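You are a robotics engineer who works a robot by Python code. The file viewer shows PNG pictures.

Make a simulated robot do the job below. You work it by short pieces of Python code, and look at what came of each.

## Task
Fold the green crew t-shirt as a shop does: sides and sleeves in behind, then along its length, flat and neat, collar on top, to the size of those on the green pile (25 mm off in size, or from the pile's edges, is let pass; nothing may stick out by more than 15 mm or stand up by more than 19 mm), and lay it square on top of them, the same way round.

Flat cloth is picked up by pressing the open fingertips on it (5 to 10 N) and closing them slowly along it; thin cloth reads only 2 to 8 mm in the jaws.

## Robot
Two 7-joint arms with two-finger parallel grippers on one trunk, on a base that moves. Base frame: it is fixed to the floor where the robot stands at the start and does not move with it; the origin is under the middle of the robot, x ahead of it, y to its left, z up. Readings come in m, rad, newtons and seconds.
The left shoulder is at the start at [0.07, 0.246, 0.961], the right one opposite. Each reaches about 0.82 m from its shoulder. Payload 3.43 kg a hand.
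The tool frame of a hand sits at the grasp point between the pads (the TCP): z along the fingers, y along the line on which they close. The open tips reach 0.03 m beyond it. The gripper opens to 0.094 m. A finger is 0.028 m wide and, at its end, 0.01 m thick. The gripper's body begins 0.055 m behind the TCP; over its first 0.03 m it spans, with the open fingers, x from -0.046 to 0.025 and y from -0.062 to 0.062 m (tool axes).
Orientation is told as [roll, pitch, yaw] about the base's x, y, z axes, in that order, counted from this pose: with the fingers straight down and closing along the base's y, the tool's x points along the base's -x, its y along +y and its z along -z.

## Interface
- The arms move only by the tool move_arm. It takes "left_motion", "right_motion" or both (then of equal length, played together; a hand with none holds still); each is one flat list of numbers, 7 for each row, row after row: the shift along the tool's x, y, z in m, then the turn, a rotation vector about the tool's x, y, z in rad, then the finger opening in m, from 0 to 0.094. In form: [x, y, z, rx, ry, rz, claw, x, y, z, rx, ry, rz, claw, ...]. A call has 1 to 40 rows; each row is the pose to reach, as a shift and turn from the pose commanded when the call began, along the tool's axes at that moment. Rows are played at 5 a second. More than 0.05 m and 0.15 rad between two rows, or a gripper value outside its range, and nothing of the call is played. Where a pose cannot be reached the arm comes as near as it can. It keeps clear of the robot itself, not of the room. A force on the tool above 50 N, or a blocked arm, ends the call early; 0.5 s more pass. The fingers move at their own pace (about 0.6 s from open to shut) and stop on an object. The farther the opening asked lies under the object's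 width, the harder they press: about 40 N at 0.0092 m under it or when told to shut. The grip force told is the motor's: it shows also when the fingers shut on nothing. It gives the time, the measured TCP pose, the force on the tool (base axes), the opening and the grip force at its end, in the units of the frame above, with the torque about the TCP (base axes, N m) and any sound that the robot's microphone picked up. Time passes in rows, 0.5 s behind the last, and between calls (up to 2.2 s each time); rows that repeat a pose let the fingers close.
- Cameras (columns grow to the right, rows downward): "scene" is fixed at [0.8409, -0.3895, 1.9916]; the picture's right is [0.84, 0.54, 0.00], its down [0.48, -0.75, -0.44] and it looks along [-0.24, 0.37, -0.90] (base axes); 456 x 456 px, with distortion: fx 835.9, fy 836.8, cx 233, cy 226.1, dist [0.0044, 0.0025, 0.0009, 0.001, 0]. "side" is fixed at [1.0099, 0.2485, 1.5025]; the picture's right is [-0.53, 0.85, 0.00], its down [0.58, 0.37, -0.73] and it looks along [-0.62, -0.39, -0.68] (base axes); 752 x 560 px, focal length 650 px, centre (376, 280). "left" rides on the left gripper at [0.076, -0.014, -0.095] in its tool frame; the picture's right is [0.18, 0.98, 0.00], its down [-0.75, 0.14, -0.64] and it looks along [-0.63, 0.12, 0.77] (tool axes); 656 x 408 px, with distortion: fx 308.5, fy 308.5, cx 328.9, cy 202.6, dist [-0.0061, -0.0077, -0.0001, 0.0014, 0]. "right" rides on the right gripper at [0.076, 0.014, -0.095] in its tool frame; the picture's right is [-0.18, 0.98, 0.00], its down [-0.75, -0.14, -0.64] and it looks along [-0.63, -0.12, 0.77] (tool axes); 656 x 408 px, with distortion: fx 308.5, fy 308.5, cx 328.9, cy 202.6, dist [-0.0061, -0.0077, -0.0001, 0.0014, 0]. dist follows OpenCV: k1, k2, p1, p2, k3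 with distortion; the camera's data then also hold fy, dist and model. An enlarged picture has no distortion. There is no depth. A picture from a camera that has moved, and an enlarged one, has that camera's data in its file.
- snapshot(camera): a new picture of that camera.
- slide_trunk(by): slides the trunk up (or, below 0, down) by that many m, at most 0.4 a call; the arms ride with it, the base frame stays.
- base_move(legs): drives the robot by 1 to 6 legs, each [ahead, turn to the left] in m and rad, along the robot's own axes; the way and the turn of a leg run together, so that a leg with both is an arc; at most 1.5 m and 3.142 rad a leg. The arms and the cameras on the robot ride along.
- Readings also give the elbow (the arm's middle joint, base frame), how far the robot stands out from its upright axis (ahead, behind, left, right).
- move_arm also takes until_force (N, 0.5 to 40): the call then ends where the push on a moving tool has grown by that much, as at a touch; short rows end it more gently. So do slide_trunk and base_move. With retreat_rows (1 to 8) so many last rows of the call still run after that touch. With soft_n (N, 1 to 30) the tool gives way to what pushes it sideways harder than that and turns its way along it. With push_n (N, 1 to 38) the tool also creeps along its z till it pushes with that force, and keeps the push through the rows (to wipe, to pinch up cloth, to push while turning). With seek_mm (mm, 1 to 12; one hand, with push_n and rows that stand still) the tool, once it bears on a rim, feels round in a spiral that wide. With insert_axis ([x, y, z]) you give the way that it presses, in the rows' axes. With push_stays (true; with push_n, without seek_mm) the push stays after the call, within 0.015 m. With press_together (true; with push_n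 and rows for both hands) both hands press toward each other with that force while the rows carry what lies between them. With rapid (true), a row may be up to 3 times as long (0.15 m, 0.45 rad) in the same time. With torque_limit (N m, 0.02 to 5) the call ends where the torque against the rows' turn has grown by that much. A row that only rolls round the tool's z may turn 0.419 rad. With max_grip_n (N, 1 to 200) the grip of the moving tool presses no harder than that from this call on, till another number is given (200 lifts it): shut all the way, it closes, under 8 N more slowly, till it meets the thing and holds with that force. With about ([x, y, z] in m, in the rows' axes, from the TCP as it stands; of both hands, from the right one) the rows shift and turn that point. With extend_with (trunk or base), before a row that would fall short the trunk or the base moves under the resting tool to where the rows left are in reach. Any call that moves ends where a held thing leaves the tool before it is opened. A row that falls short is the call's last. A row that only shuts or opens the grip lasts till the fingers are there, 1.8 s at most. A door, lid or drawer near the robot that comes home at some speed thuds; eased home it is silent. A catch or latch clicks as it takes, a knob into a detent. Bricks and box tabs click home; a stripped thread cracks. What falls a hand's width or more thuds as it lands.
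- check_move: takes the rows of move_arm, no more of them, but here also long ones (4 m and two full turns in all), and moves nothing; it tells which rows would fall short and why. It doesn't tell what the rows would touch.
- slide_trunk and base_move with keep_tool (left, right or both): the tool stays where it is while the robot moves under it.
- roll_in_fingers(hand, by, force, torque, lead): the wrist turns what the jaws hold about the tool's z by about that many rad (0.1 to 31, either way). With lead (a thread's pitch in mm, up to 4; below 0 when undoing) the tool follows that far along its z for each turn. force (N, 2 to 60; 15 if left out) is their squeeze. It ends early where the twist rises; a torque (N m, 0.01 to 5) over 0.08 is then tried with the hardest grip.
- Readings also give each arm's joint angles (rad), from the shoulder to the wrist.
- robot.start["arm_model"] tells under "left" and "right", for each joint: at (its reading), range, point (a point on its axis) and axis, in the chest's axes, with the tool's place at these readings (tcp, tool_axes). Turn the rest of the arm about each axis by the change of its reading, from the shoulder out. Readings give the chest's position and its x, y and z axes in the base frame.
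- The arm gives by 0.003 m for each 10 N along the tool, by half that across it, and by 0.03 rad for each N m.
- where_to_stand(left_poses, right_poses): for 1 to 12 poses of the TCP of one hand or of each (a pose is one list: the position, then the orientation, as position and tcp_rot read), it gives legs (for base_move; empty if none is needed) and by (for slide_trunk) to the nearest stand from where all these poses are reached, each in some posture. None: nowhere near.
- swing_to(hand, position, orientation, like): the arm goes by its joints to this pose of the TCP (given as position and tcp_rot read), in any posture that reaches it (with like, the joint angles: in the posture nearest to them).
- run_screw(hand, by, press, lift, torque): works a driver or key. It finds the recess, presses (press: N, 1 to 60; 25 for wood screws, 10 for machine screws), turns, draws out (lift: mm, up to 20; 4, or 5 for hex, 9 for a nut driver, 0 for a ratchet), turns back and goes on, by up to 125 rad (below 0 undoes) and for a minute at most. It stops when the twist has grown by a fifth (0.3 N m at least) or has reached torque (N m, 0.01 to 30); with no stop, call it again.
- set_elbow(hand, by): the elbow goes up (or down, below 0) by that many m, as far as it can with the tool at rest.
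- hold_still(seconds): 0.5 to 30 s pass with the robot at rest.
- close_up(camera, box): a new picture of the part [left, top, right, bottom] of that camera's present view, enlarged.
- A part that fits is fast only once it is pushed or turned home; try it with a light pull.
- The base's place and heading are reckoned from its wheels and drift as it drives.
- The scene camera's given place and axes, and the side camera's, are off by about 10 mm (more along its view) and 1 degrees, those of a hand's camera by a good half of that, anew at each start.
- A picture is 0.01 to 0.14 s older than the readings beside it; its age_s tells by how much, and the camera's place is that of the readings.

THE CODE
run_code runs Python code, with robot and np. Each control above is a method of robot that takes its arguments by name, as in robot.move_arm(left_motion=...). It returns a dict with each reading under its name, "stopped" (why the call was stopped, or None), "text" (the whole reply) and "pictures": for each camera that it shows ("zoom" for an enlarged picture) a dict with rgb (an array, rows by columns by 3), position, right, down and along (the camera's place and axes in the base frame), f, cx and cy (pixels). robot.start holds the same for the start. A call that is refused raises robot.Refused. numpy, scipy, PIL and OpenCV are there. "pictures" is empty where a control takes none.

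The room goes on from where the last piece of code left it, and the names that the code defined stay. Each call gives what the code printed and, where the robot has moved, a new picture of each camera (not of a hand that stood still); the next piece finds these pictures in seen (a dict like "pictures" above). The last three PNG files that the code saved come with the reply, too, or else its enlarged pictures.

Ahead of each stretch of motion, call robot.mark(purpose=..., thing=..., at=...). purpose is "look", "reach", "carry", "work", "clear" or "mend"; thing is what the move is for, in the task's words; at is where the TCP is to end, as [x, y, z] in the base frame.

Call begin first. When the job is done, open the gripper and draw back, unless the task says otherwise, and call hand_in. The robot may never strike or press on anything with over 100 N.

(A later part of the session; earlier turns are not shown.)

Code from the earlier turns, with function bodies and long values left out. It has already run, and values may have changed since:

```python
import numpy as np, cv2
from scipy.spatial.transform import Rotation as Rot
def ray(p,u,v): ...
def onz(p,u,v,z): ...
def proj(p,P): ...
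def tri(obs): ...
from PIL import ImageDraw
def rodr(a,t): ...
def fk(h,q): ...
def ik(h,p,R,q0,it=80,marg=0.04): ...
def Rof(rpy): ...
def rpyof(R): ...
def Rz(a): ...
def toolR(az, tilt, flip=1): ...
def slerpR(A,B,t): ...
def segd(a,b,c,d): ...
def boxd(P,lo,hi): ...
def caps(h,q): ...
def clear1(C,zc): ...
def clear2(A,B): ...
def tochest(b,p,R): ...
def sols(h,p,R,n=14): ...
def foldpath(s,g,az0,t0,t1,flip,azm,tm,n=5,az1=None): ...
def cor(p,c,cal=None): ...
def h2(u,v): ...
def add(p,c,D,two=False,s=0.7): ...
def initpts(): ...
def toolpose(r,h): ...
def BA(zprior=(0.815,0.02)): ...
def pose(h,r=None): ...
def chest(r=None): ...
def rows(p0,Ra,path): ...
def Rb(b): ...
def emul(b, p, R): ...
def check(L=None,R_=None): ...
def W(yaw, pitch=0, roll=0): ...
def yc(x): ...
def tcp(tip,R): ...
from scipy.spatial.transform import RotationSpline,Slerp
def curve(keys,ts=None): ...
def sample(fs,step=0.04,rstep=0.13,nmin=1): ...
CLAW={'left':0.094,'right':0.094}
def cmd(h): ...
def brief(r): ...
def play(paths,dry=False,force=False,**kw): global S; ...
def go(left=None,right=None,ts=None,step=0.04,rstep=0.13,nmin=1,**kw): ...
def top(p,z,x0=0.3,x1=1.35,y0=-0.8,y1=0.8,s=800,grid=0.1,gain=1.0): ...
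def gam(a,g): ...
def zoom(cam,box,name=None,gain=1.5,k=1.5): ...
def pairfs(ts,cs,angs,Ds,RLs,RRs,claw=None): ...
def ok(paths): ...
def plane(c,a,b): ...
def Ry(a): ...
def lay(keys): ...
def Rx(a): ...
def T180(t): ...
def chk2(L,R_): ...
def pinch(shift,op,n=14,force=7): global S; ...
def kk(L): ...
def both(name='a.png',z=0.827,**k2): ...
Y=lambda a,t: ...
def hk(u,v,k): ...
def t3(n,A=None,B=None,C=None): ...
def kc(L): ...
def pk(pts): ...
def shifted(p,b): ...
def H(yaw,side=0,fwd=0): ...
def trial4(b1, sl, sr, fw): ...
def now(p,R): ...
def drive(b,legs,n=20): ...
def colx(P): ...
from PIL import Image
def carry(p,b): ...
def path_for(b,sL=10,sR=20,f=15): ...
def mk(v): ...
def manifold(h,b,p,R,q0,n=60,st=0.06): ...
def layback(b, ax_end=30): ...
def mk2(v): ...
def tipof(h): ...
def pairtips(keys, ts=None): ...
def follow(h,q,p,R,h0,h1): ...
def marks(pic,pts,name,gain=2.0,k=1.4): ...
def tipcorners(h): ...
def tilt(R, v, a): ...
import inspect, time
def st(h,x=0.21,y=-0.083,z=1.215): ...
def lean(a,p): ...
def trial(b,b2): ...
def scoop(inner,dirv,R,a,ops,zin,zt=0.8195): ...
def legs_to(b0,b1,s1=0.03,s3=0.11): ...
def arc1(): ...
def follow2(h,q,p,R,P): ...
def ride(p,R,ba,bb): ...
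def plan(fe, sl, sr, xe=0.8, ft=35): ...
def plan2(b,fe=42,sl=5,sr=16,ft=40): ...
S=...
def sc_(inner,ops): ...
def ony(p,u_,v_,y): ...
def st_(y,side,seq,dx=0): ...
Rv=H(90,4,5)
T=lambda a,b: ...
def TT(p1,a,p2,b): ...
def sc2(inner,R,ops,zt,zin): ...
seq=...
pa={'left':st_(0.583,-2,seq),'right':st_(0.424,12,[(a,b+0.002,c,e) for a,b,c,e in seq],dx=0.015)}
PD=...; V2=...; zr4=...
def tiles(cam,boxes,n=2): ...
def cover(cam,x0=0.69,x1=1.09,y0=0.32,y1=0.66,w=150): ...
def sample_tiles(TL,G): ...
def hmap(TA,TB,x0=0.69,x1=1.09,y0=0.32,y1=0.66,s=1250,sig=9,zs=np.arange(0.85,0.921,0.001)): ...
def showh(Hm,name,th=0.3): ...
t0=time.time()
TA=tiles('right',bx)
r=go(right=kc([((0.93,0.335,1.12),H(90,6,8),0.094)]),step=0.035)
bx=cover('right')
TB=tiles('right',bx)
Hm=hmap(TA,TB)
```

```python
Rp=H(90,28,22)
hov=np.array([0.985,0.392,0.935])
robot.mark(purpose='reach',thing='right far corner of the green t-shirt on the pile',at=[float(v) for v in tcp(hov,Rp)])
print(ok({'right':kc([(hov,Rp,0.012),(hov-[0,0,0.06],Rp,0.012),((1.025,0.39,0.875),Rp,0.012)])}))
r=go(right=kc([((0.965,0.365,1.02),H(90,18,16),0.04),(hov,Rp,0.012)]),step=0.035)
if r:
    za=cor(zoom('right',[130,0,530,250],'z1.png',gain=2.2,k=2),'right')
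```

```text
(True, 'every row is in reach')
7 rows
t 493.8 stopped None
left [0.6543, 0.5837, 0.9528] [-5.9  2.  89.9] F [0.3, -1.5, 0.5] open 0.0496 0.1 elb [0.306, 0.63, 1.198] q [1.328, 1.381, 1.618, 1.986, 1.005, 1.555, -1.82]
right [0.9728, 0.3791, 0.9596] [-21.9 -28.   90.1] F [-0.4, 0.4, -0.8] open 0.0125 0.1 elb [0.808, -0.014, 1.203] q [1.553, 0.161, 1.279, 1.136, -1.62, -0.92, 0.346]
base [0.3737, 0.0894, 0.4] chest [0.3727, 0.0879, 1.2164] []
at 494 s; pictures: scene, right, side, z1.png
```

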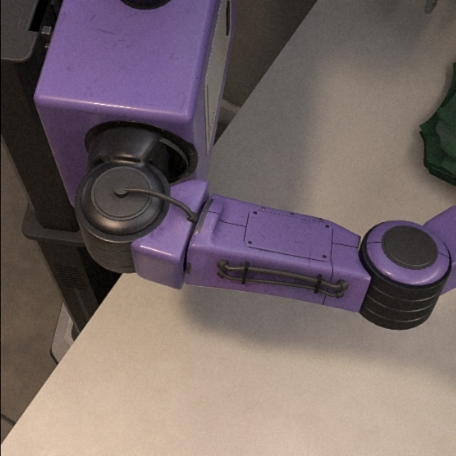

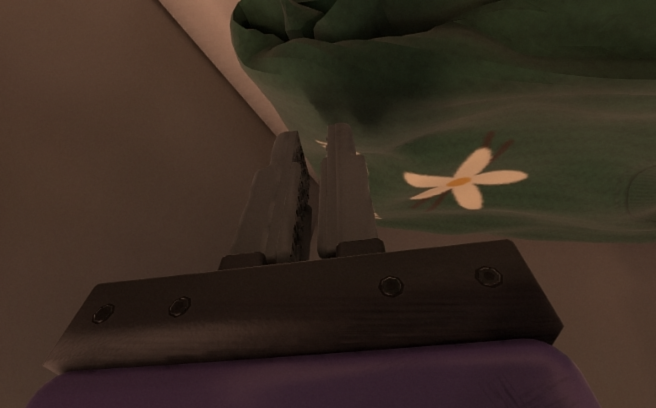

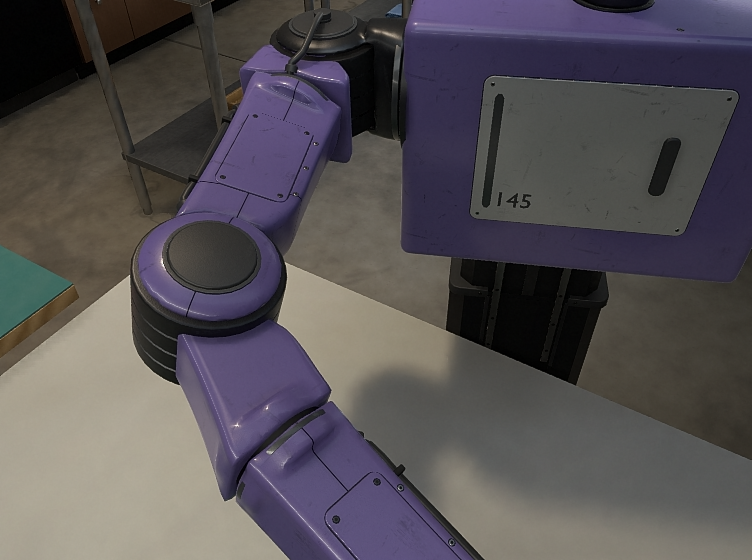

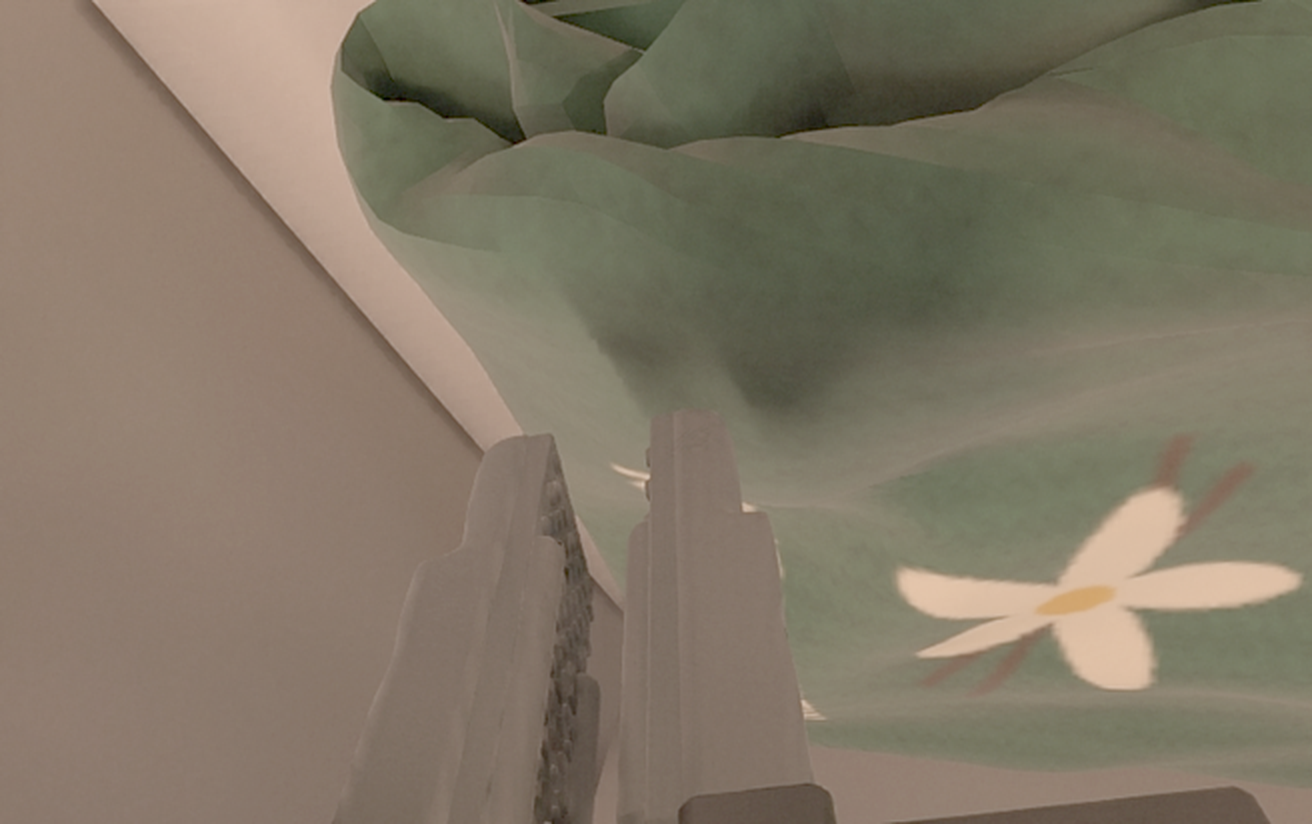

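```python
robot.mark(purpose='work',thing='right far corner of the green t-shirt on the pile',at=[float(v) for v in tcp(hov-[0,0,0.05],Rp)])
r=play({'right':kc([(hov-[0,0,z],Rp,0.012) for z in(0.015,0.028,0.037,0.043,0.048,0.053,0.058)])},until_force=9)
zb=cor(zoom('right',[130,0,530,250],'z2.png',gain=2.2,k=1.5),'right')
print(tipof('right')[0])
r=go(right=kc([(hov,Rp,0.012)]),step=0.02)
zc=cor(zoom('right',[130,0,530,250],'z1.png',gain=2.2,k=2),'right')
```

```text
7 rows
t 496.5 stopped None
left [0.6537, 0.5834, 0.9533] [-6.   2.  89.9] F [0.0, -1.7, 0.7] open 0.0496 0.0 elb [0.306, 0.63, 1.197] q [1.33, 1.382, 1.618, 1.986, 1.007, 1.559, -1.822]
right [0.9723, 0.3794, 0.9051] [-22.2 -28.2  90.2] F [1.7, 1.3, 6.6] open 0.0119 0.0 elb [0.801, -0.003, 1.174] q [1.461, 0.115, 1.236, 1.047, -1.703, -0.815, 0.332]
base [0.3737, 0.0895, 0.4] chest [0.3718, 0.0874, 1.2152] []
[0.985 0.392 0.877]
3 rows
t 498.1 stopped None
left [0.6544, 0.5837, 0.9529] [-5.9  2.  89.9] F [0.0, -1.5, -0.1] open 0.0496 0.0 elb [0.306, 0.63, 1.196] q [1.332, 1.382, 1.62, 1.988, 1.007, 1.56, -1.822]
right [0.9724, 0.3792, 0.9597] [-22.  -28.   90.1] F [0.1, 0.0, -1.2] open 0.0125 0.1 elb [0.808, -0.015, 1.201] q [1.553, 0.162, 1.286, 1.141, -1.623, -0.925, 0.349]
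base [0.3737, 0.0894, 0.4] chest [0.3728, 0.0878, 1.2147] []
at 498 s; pictures: scene, side, z2.png, z1.png
```

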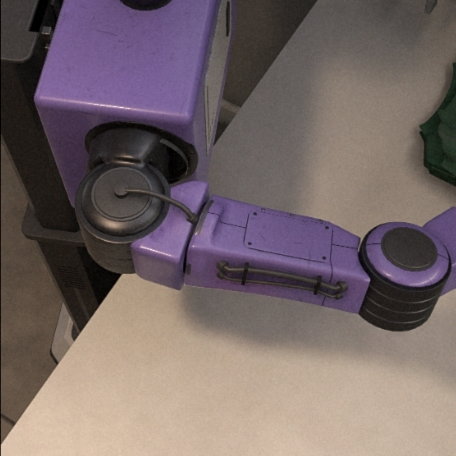

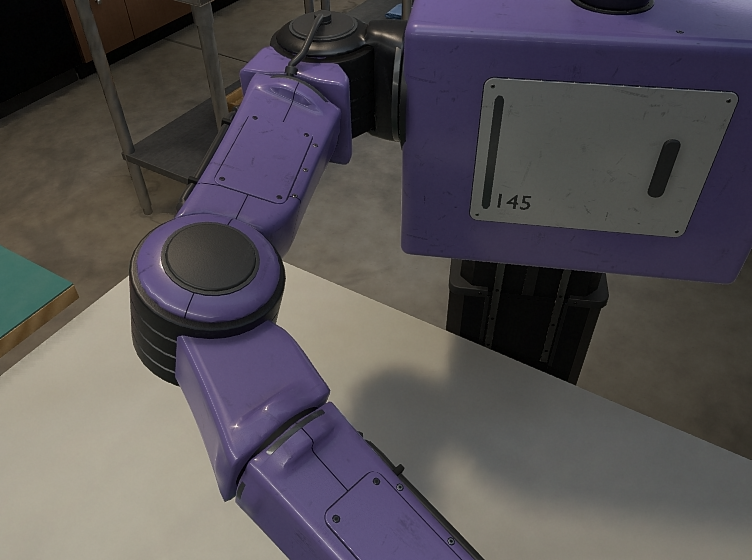

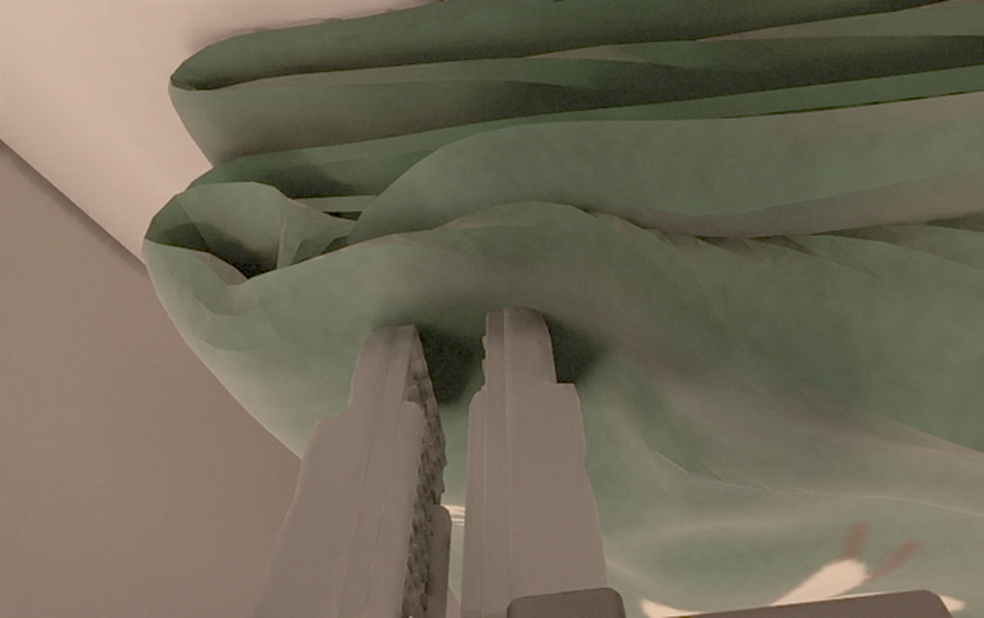

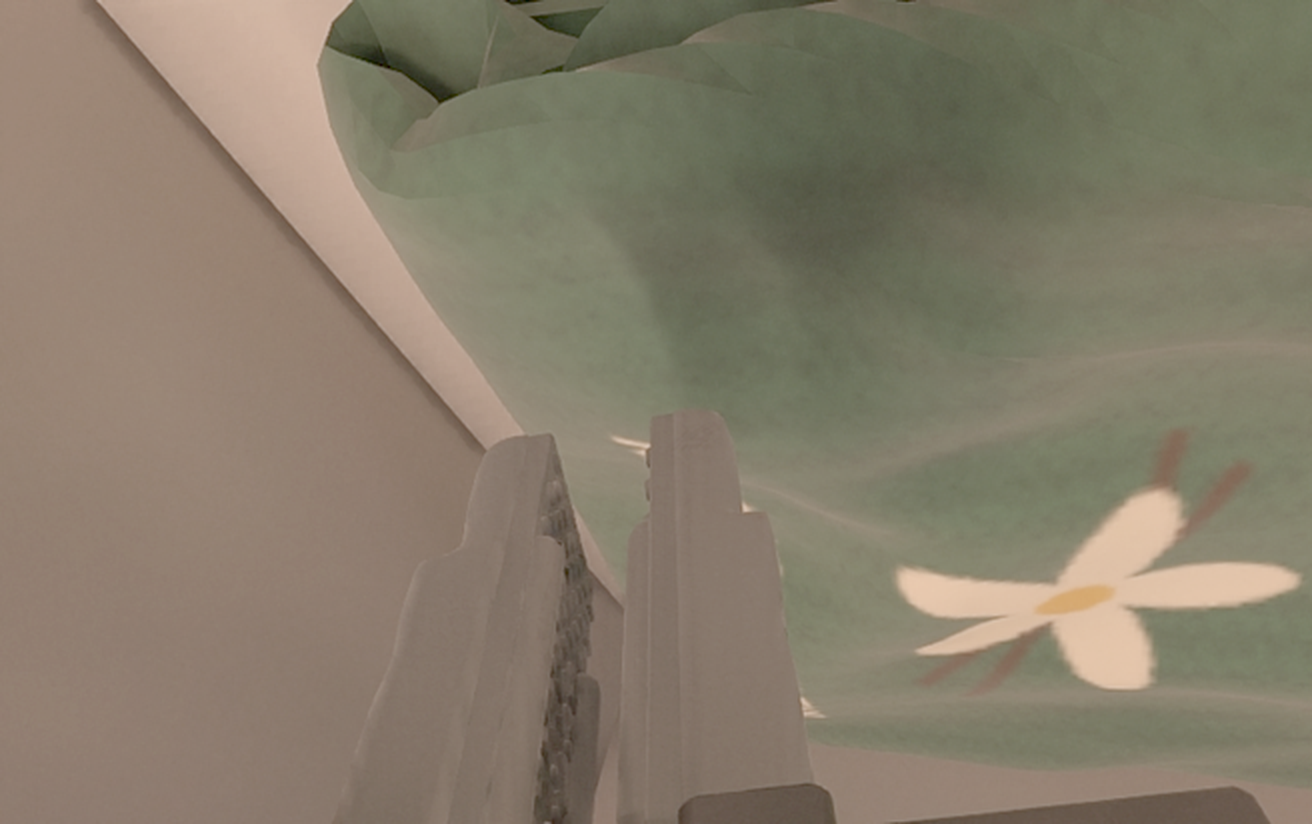

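```python
def low(R,o):
    # how far the lowest corner of the finger ends lies under the middle of the tips
    return max(-(R@np.array([a,b,0]))[2] for a in(-0.012,0.012) for b in(-o/2-0.008,o/2+0.008))
def pats(L,zlow=0.869,zup=0.912):
    out=[]
    for i,(x,y,R,o) in enumerate(L):
        h=low(R,o);P=lambda z:(tcp((x,y,z+h),R),R,o)
        if i:
            a=out[-1];b=P(zup);sl=Slerp([0,1],Rot.from_matrix([a[1],b[1]]))
            for t in(0.34,0.67): out.append((a[0]*(1-t)+b[0]*t+[0,0,0.008],sl(t).as_matrix(),a[2]*(1-t)+o*t))
            out.append(b)
        out+=[P(0.885),P(zlow),P(zlow),P(zup-0.004)]
    return out
LP=[(1.038,0.577,H(180,4,50),0.042),(0.995,0.570,H(180,4,44),0.048),(0.95,0.575,H(180,3,36),0.044),(0.885,0.58,H(180,2,24),0.04),(0.815,0.582,H(180,0,12),0.03)]
RP=[(1.022,0.385,H(90,28,24),0.012),(1.018,0.432,H(90,28,28),0.012),(0.94,0.39,H(90,24,10),0.026),(0.875,0.387,H(90,20,2),0.03),(0.795,0.385,H(90,16,0),0.04)]
pa={'left':pats(LP),'right':pats(RP)}
up=lambda e,z=0.925:(tcp((e[0],e[1],z+low(e[2],e[3])),e[2]),e[2],e[3])
fs={'left':curve([(*cmd('left'),CLAW['left']),(tcp((0.84,0.58,0.96),H(135,3,28)),H(135,3,28),0.045),up(LP[0],0.918)]),'right':curve([(*cmd('right'),CLAW['right']),up(RP[0],0.918)])}
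p0=sample(fs,0.04,0.13);print(len(p0['left']),len(pa['left']))
print(ok(p0));print(ok({h:[p0[h][len(p0[h])//2],p0[h][-1]]+pa[h] for h in pa}))
```

```text
15 32
(True, 'every row is in reach')
(True, 'every row is in reach')
at 498 s; pictures: scene, side
```

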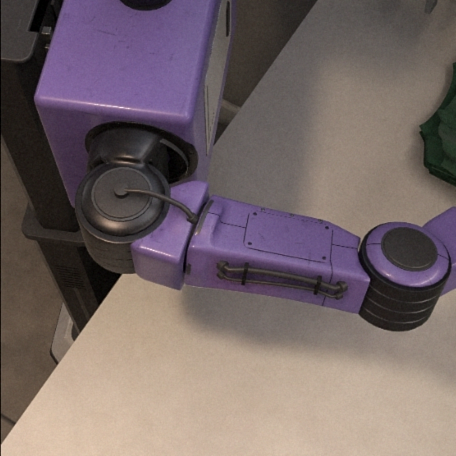

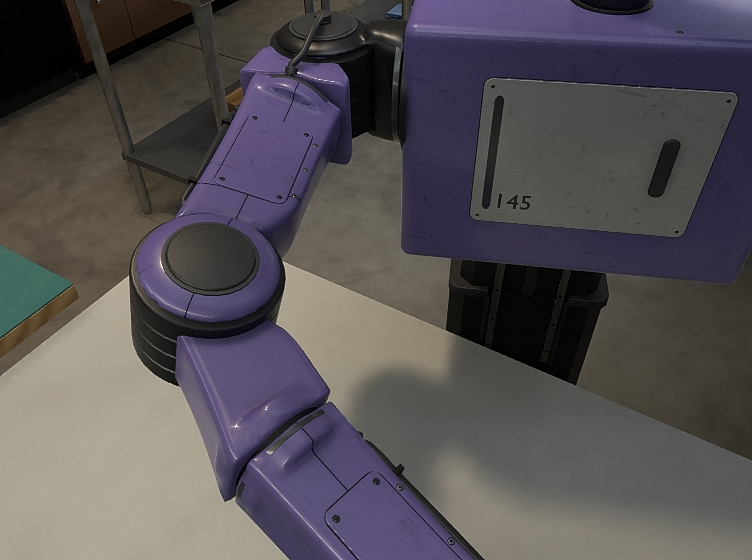

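```python
robot.mark(purpose='reach',thing='fold of the green t-shirt on the pile',at=[float(v) for v in p0['left'][-1][0]])
r=play(p0)
if r and not r['stopped']:
    robot.mark(purpose='work',thing='fold and sides of the green t-shirt on the pile',at=[float(v) for v in pa['left'][-1][0]])
    r=play(pa)
    zr5=cor(zoom('right',[0,0,480,300],'z1.png',gain=2.2,k=2),'right')
```

```text
15 rows
t 501.6 stopped None
left [1.0144, 0.5754, 0.9485] [ -6.1  49.9 175.3] F [0.3, -0.6, -1.2] open 0.0435 0.0 elb [0.538, 0.527, 1.109] q [1.126, 0.417, 2.026, 0.857, 0.888, 0.721, -0.246]
right [1.0084, 0.3728, 0.9527] [-24.1 -27.9  90.1] F [0.9, 0.3, -1.1] open 0.0125 0.0 elb [0.805, -0.008, 1.19] q [1.508, 0.14, 1.309, 1.002, -1.625, -0.892, 0.236]
base [0.3737, 0.0894, 0.4] chest [0.3726, 0.0878, 1.2157] []
32 rows
t 508.8 stopped None
left [0.8092, 0.5822, 0.9396] [   0.2   12.  -179.8] F [-0.2, -0.9, -0.7] open 0.0296 0.0 elb [0.436, 0.61, 1.156] q [1.243, 0.902, 1.775, 1.489, 0.89, 1.538, -0.272]
right [0.7941, 0.3772, 0.9396] [  0.  -15.8  89.9] F [-1.3, -0.3, -1.2] open 0.0403 0.0 elb [0.803, -0.001, 1.204] q [1.559, 0.112, 1.321, 1.4, -1.237, -1.232, 0.476]
base [0.3737, 0.0894, 0.4] chest [0.3732, 0.0881, 1.215] []
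at 509 s; pictures: scene, right, left, side, z1.png
```

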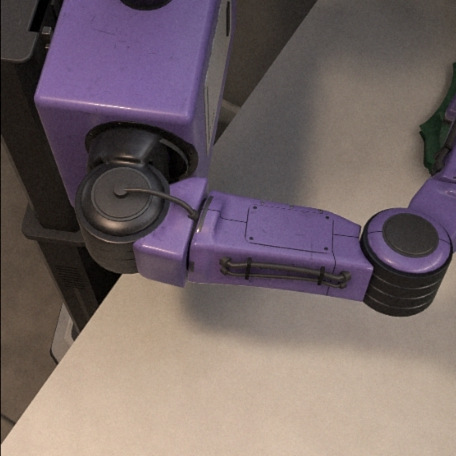

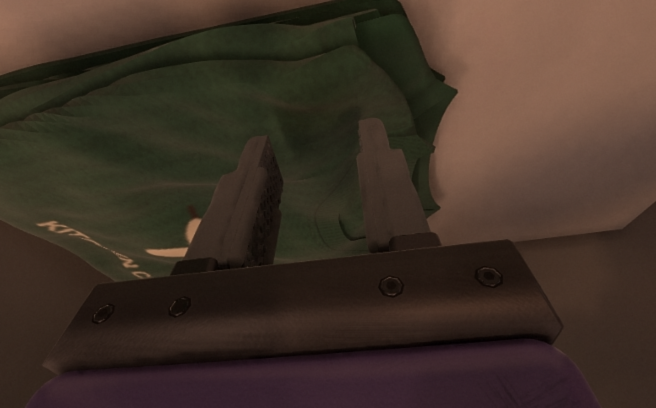

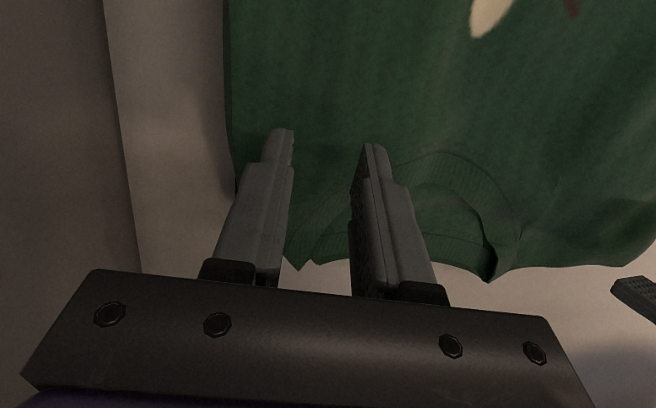

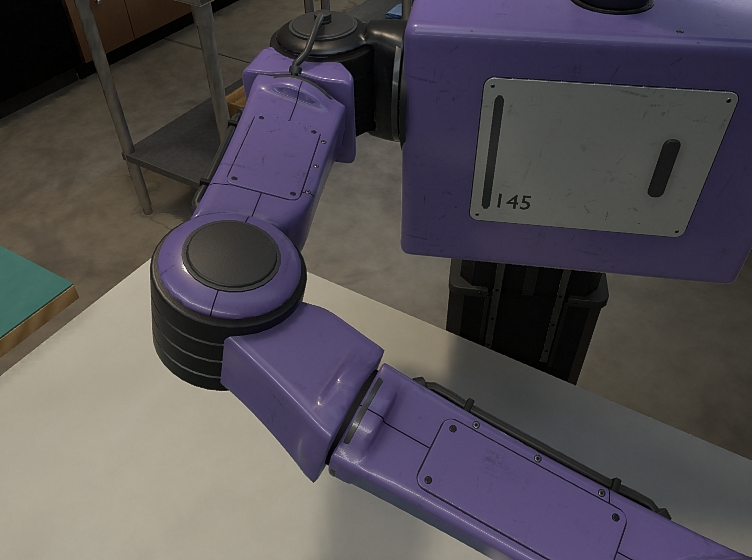

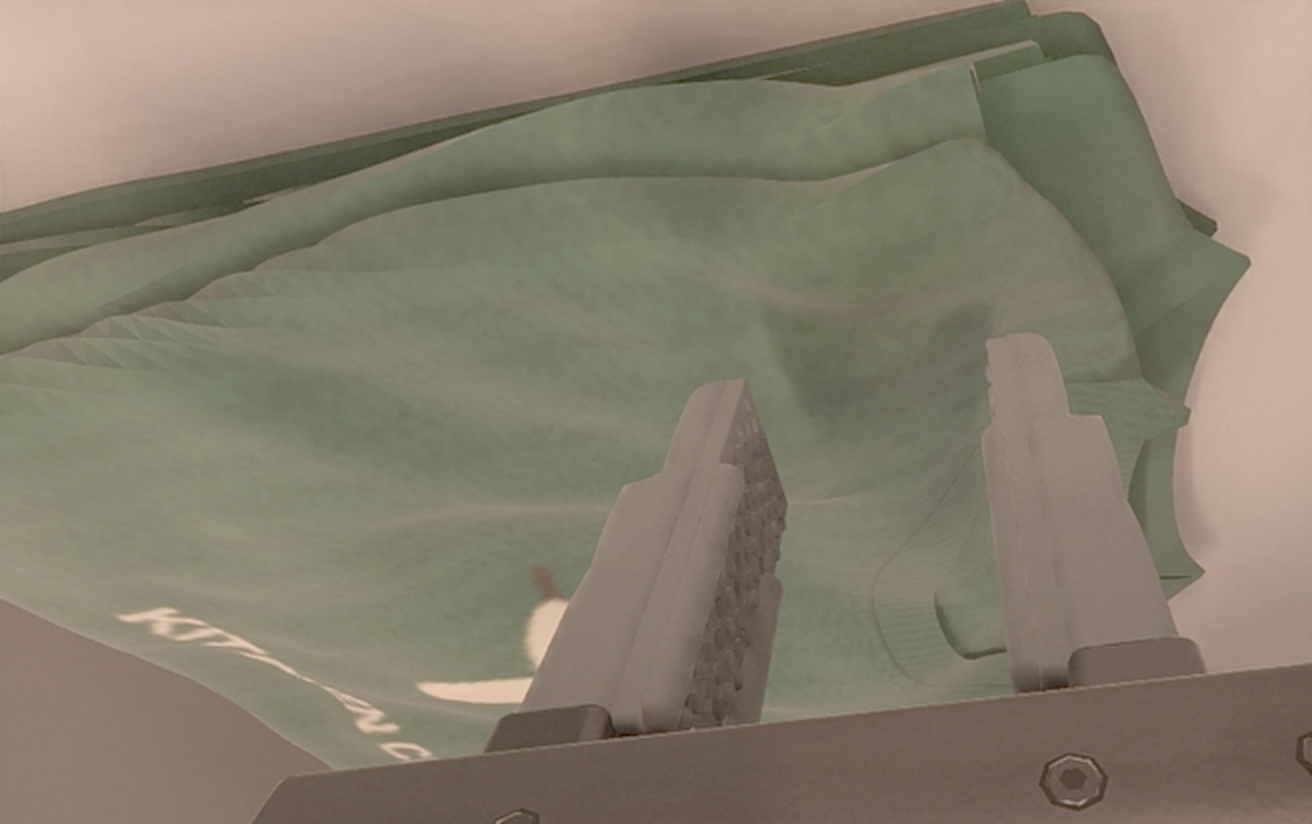

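```python
import time
for c in ('left','right'):
    p=robot.snapshot(camera=c)['pictures'][c]
    Image.fromarray(gam(p['rgb'],1.5)).resize((1312,816),Image.LANCZOS).save(c+'.png')
print(tipof('left'),tipof('right'))
brief(S)
```

```text
(array([0.815     , 0.582     , 0.91049494]), array([[ 9.78147601e-01, -1.19788533e-16,  2.07911691e-01],
       [-1.22464680e-16, -1.00000000e+00,  0.00000000e+00],
       [ 2.07911691e-01, -2.54618387e-17, -9.78147601e-01]])) (array([0.795     , 0.385     , 0.91130765]), array([[-2.22044605e-16, -1.00000000e+00,  0.00000000e+00],
       [-9.61261696e-01,  2.13442974e-16,  2.75637356e-01],
       [-2.75637356e-01,  6.12037878e-17, -9.61261696e-01]]))
t 508.8 stopped None
left [0.8092, 0.5822, 0.9396] [   0.2   12.  -179.8] F [-0.2, -0.9, -0.7] open 0.0296 0.0 elb [0.436, 0.61, 1.156] q [1.243, 0.902, 1.775, 1.489, 0.89, 1.538, -0.272]
right [0.7941, 0.3772, 0.9396] [  0.  -15.8  89.9] F [-1.3, -0.3, -1.2] open 0.0403 0.0 elb [0.803, -0.001, 1.204] q [1.559, 0.112, 1.321, 1.4, -1.237, -1.232, 0.476]
base [0.3737, 0.0894, 0.4] chest [0.3732, 0.0881, 1.215] []
at 509 s; pictures: left.png, right.png
```

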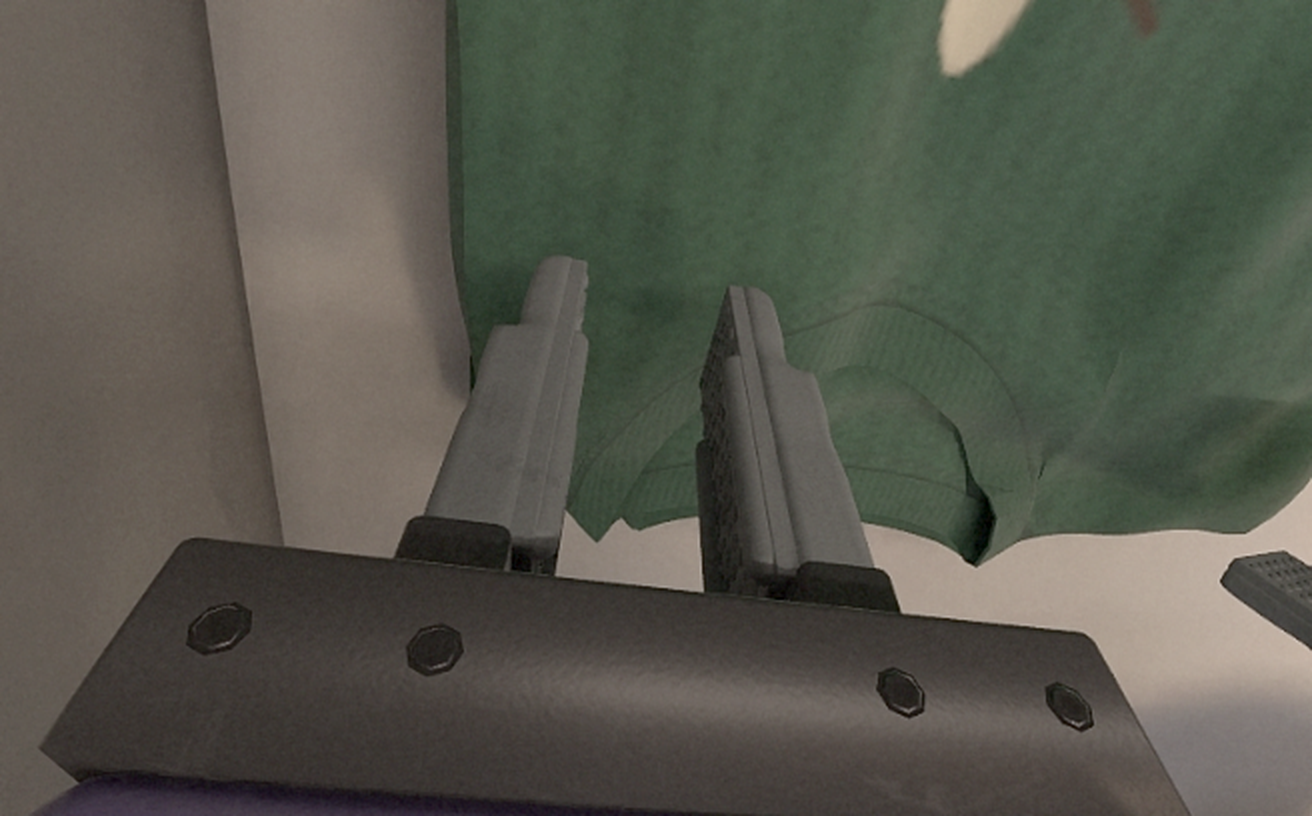

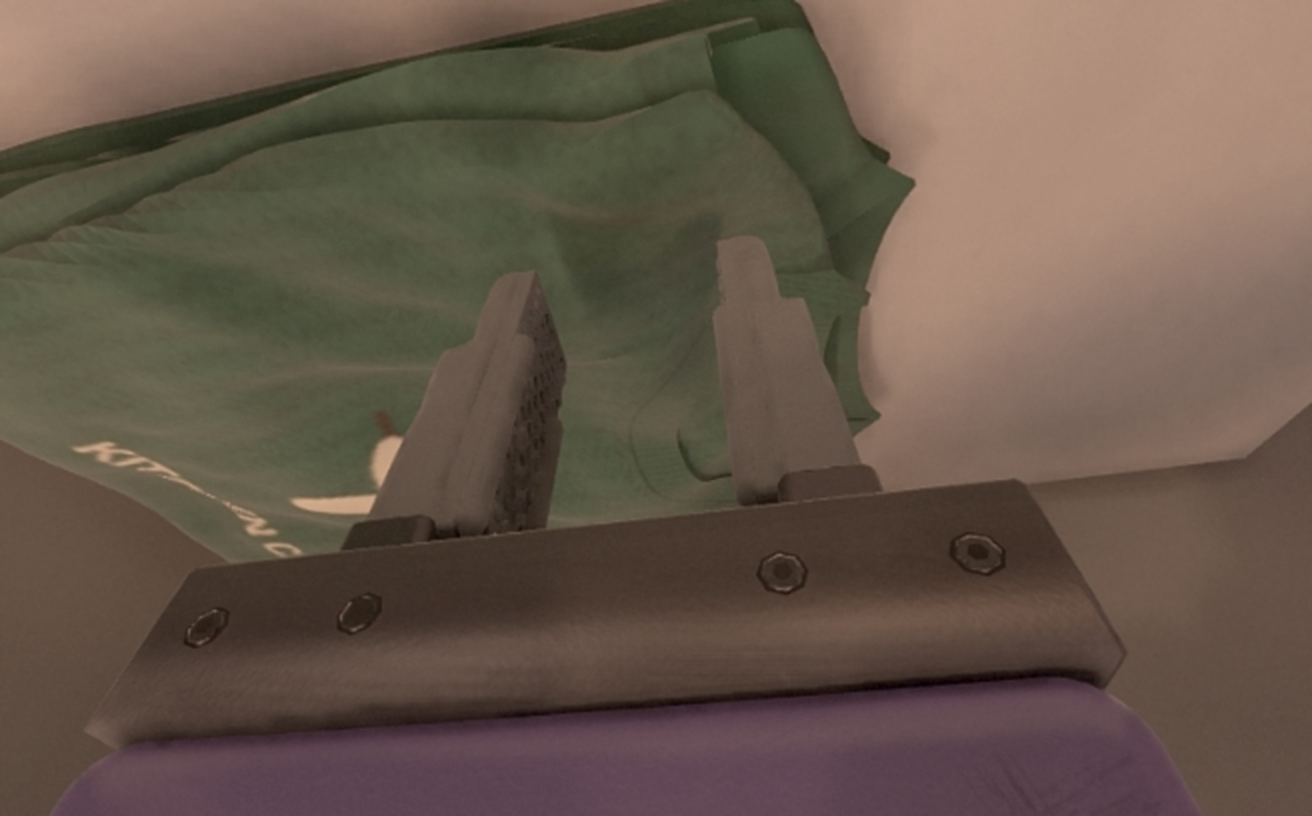

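```python
p=cor(robot.snapshot(camera='right')['pictures']['right'],'right')
print(p['position'])
top(p,0.866,x0=0.68,x1=1.0,y0=0.29,y1=0.45,s=3500,grid=0.02,gain=1.8).save('t.png')
zA=zoom('right',[0,0,260,163],'a.png',gain=1.9,k=2)
zB=zoom('right',[220,0,480,163],'b.png',gain=1.9,k=2)
```

```text
[0.77460918 0.27367564 1.01436412]
at 509 s; pictures: t.png, a.png, b.png
```

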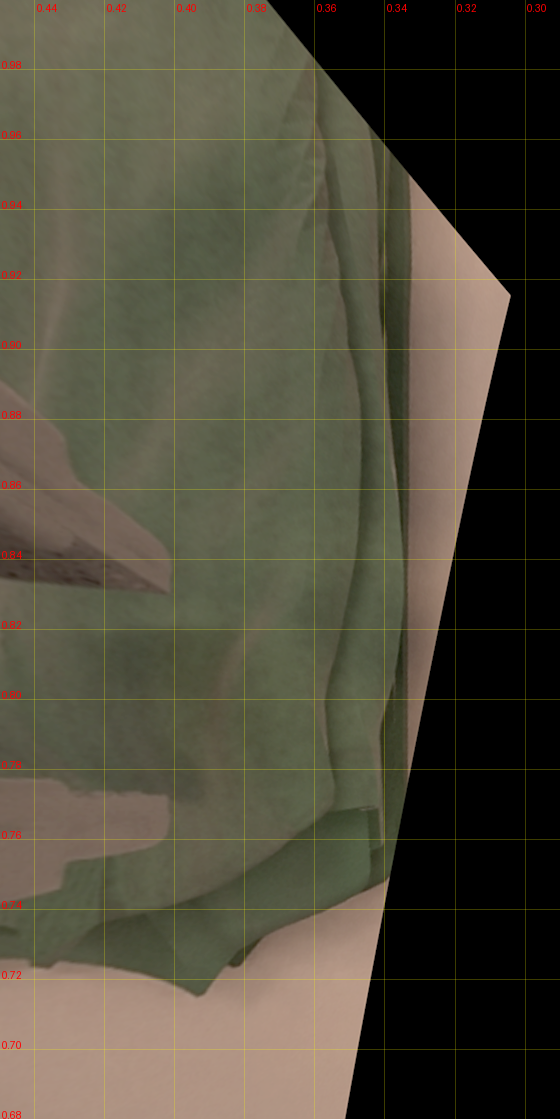

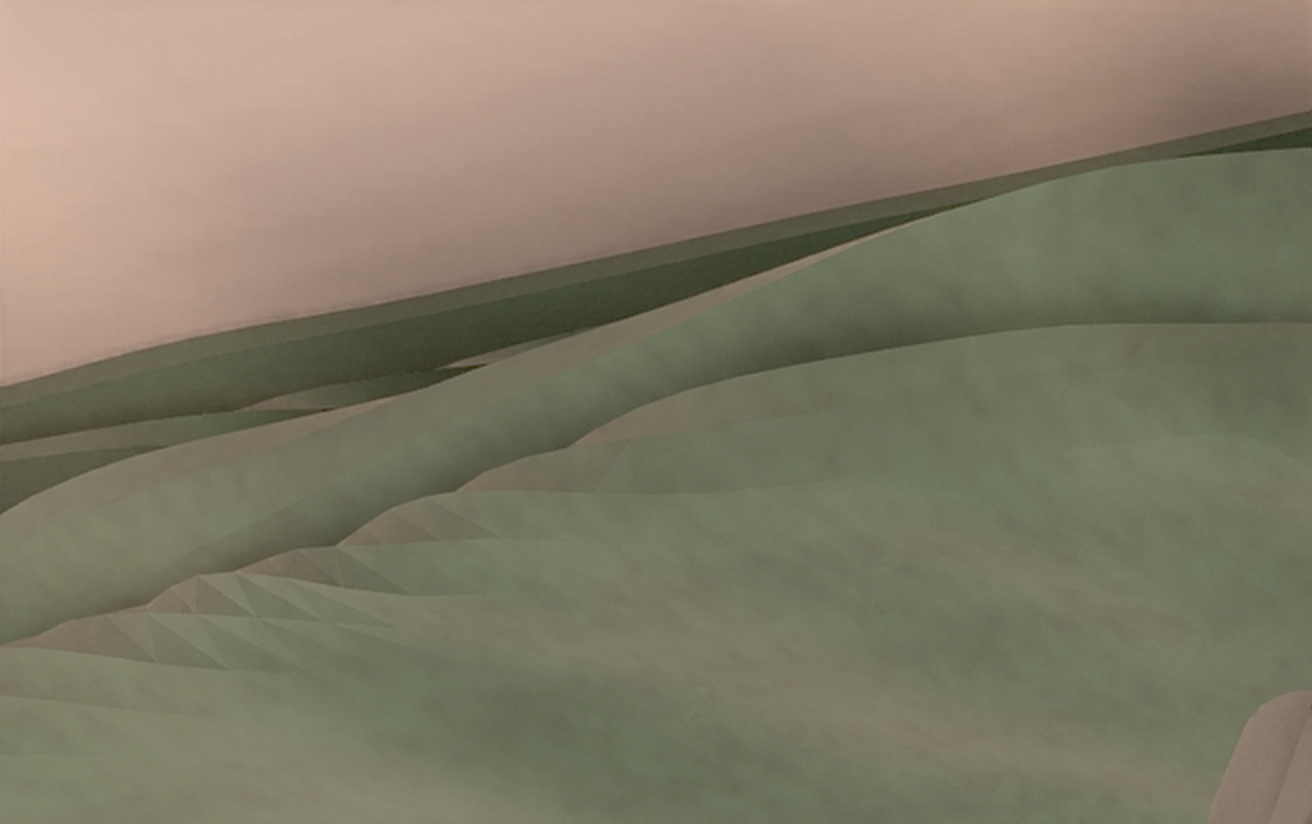

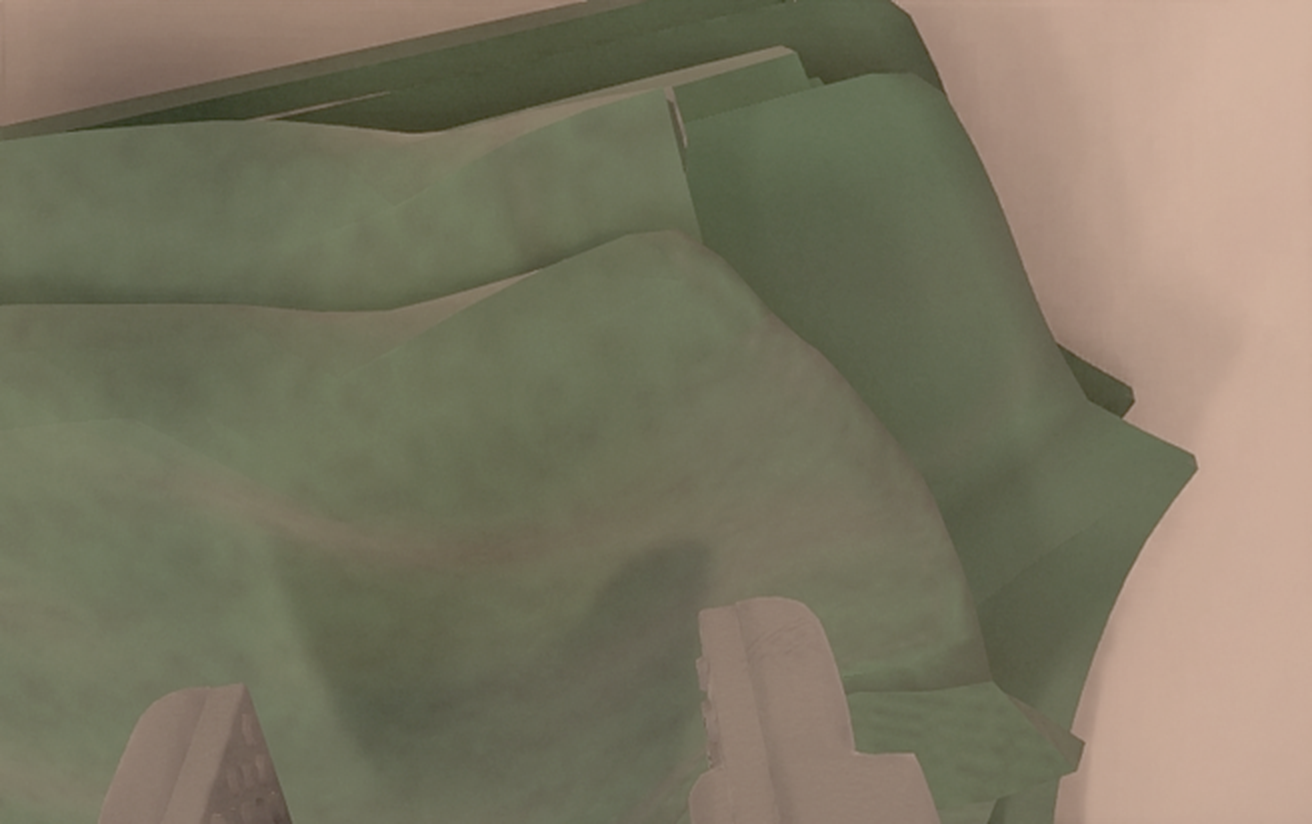

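```python
robot.mark(purpose='look',thing='folded green t-shirt on the pile',at=tcp((0.93,0.335,1.12),H(90,6,8)).round(3).tolist())
go(left=kc([((0.80,0.572,0.97),H(180,0,12),0.05),((0.74,0.55,1.07),H(180,0,12),0.094)]),
   right=kc([((0.82,0.372,0.98),H(90,13,2),0.06),((0.93,0.335,1.12),H(90,6,8),0.094)]))
TB=tiles('right',cover('right'))
VB=cor(zoom('right',[130,0,560,270],'b.png'),'right')
```

```text
8 rows
t 511.0 stopped None
left [0.7339, 0.5493, 1.0997] [  -0.2   11.9 -179.8] F [0.3, -1.2, -0.1] open 0.0937 0.0 elb [0.377, 0.63, 1.214] q [1.506, 1.14, 1.845, 1.885, 0.909, 1.937, -0.291]
right [0.9242, 0.3318, 1.1498] [-8.1 -6.1 90.3] F [0.0, -0.6, -0.8] open 0.094 0.1 elb [0.791, -0.005, 1.301] q [1.883, 0.112, 1.447, 1.045, -0.792, -1.831, 0.339]
base [0.3737, 0.0894, 0.4] chest [0.3727, 0.0879, 1.2148] []
at 511 s; pictures: scene, right, left, side, b.png
```

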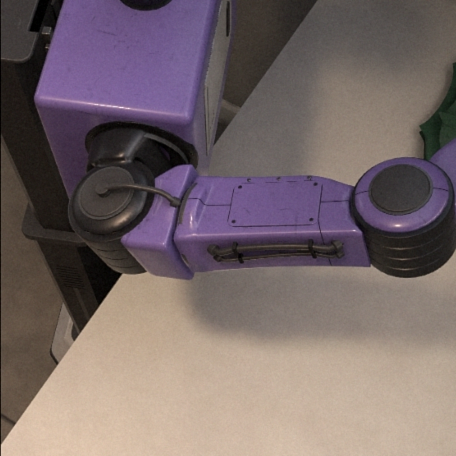

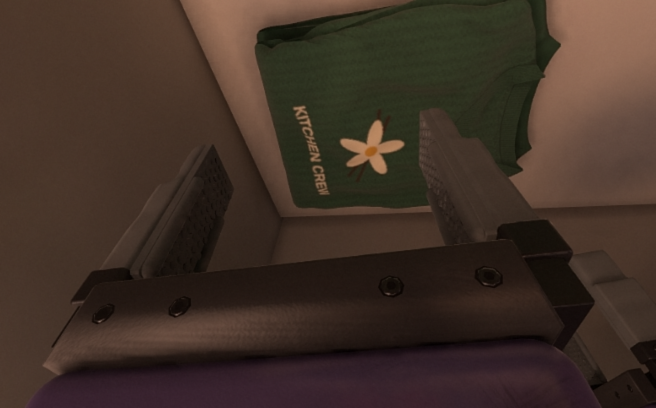

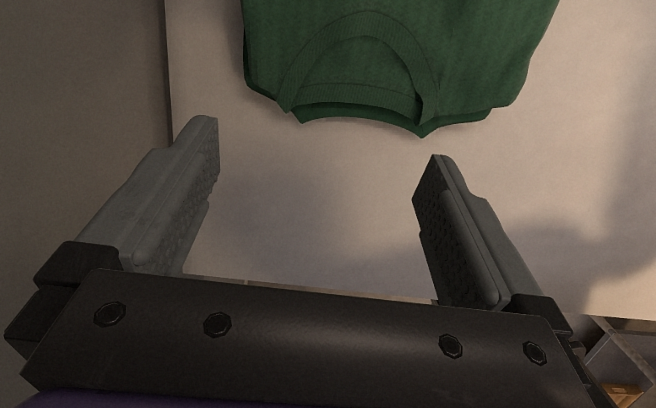

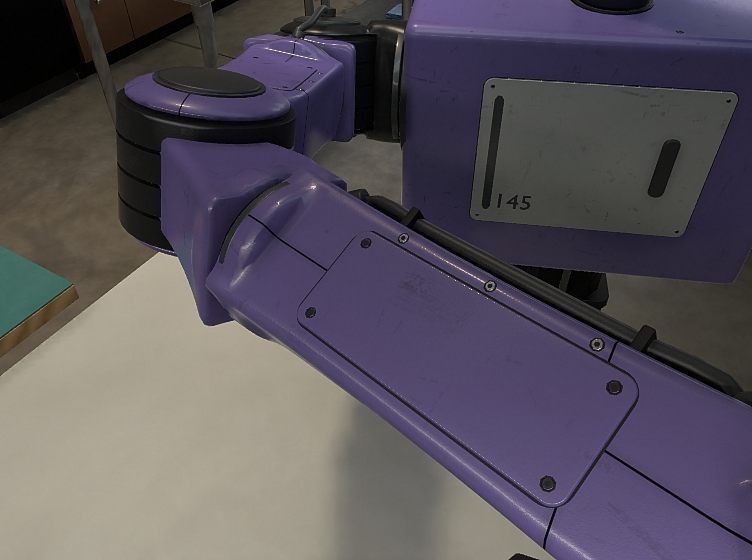

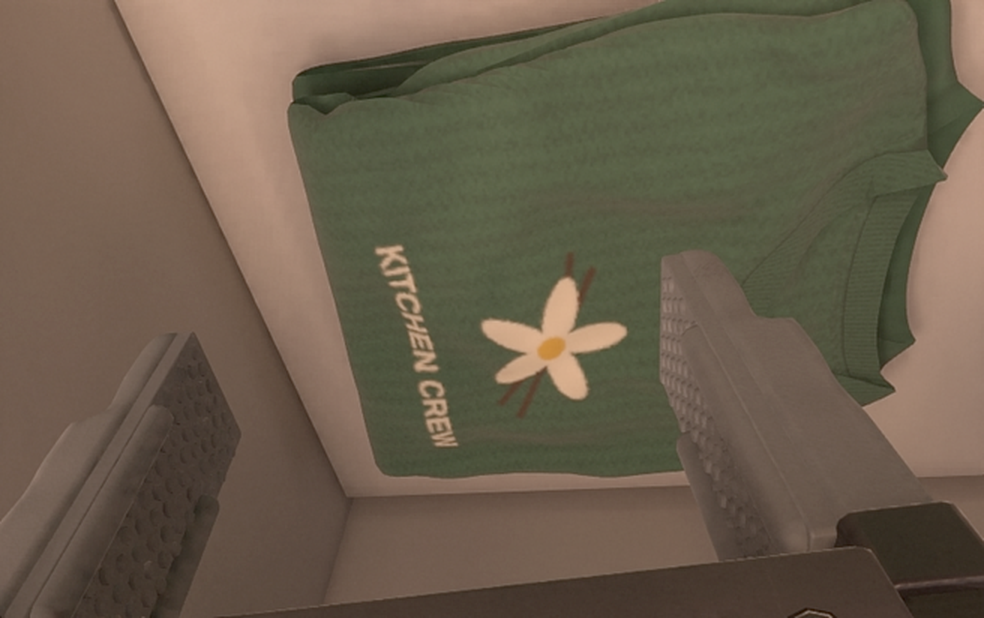

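```python
robot.mark(purpose='look',thing='folded green t-shirt on the pile',at=tcp((0.85,0.33,1.16),Rv).round(3).tolist())
go(right=kc([((0.85,0.33,1.16),Rv,0.094)]))
TA=tiles('right',cover('right'))
VA=cor(zoom('right',[130,0,530,270]),'right')
top(VA,0.875,x0=0.66,x1=1.12,y0=0.28,y1=0.70,s=2200,grid=0.05,gain=1.8).save('t.png')
HM=hmap(TA,TB);showh(HM,'h.png')
```

```text
3 rows
t 512.2 stopped None
left [0.7339, 0.5495, 1.0996] [-1.000e-01  1.190e+01 -1.798e+02] F [0.1, -1.2, -0.7] open 0.0937 0.1 elb [0.377, 0.63, 1.214] q [1.506, 1.138, 1.845, 1.883, 0.911, 1.936, -0.291]
right [0.8463, 0.3283, 1.1894] [-5.  -4.1 89.9] F [0.4, -1.0, -1.1] open 0.094 0.0 elb [0.781, -0.015, 1.336] q [2.007, 0.131, 1.456, 1.236, -0.6, -1.93, 0.56]
base [0.3737, 0.0895, 0.4] chest [0.3725, 0.0879, 1.2155] []
at 512 s; pictures: scene, right, side, t.png, h.png
```

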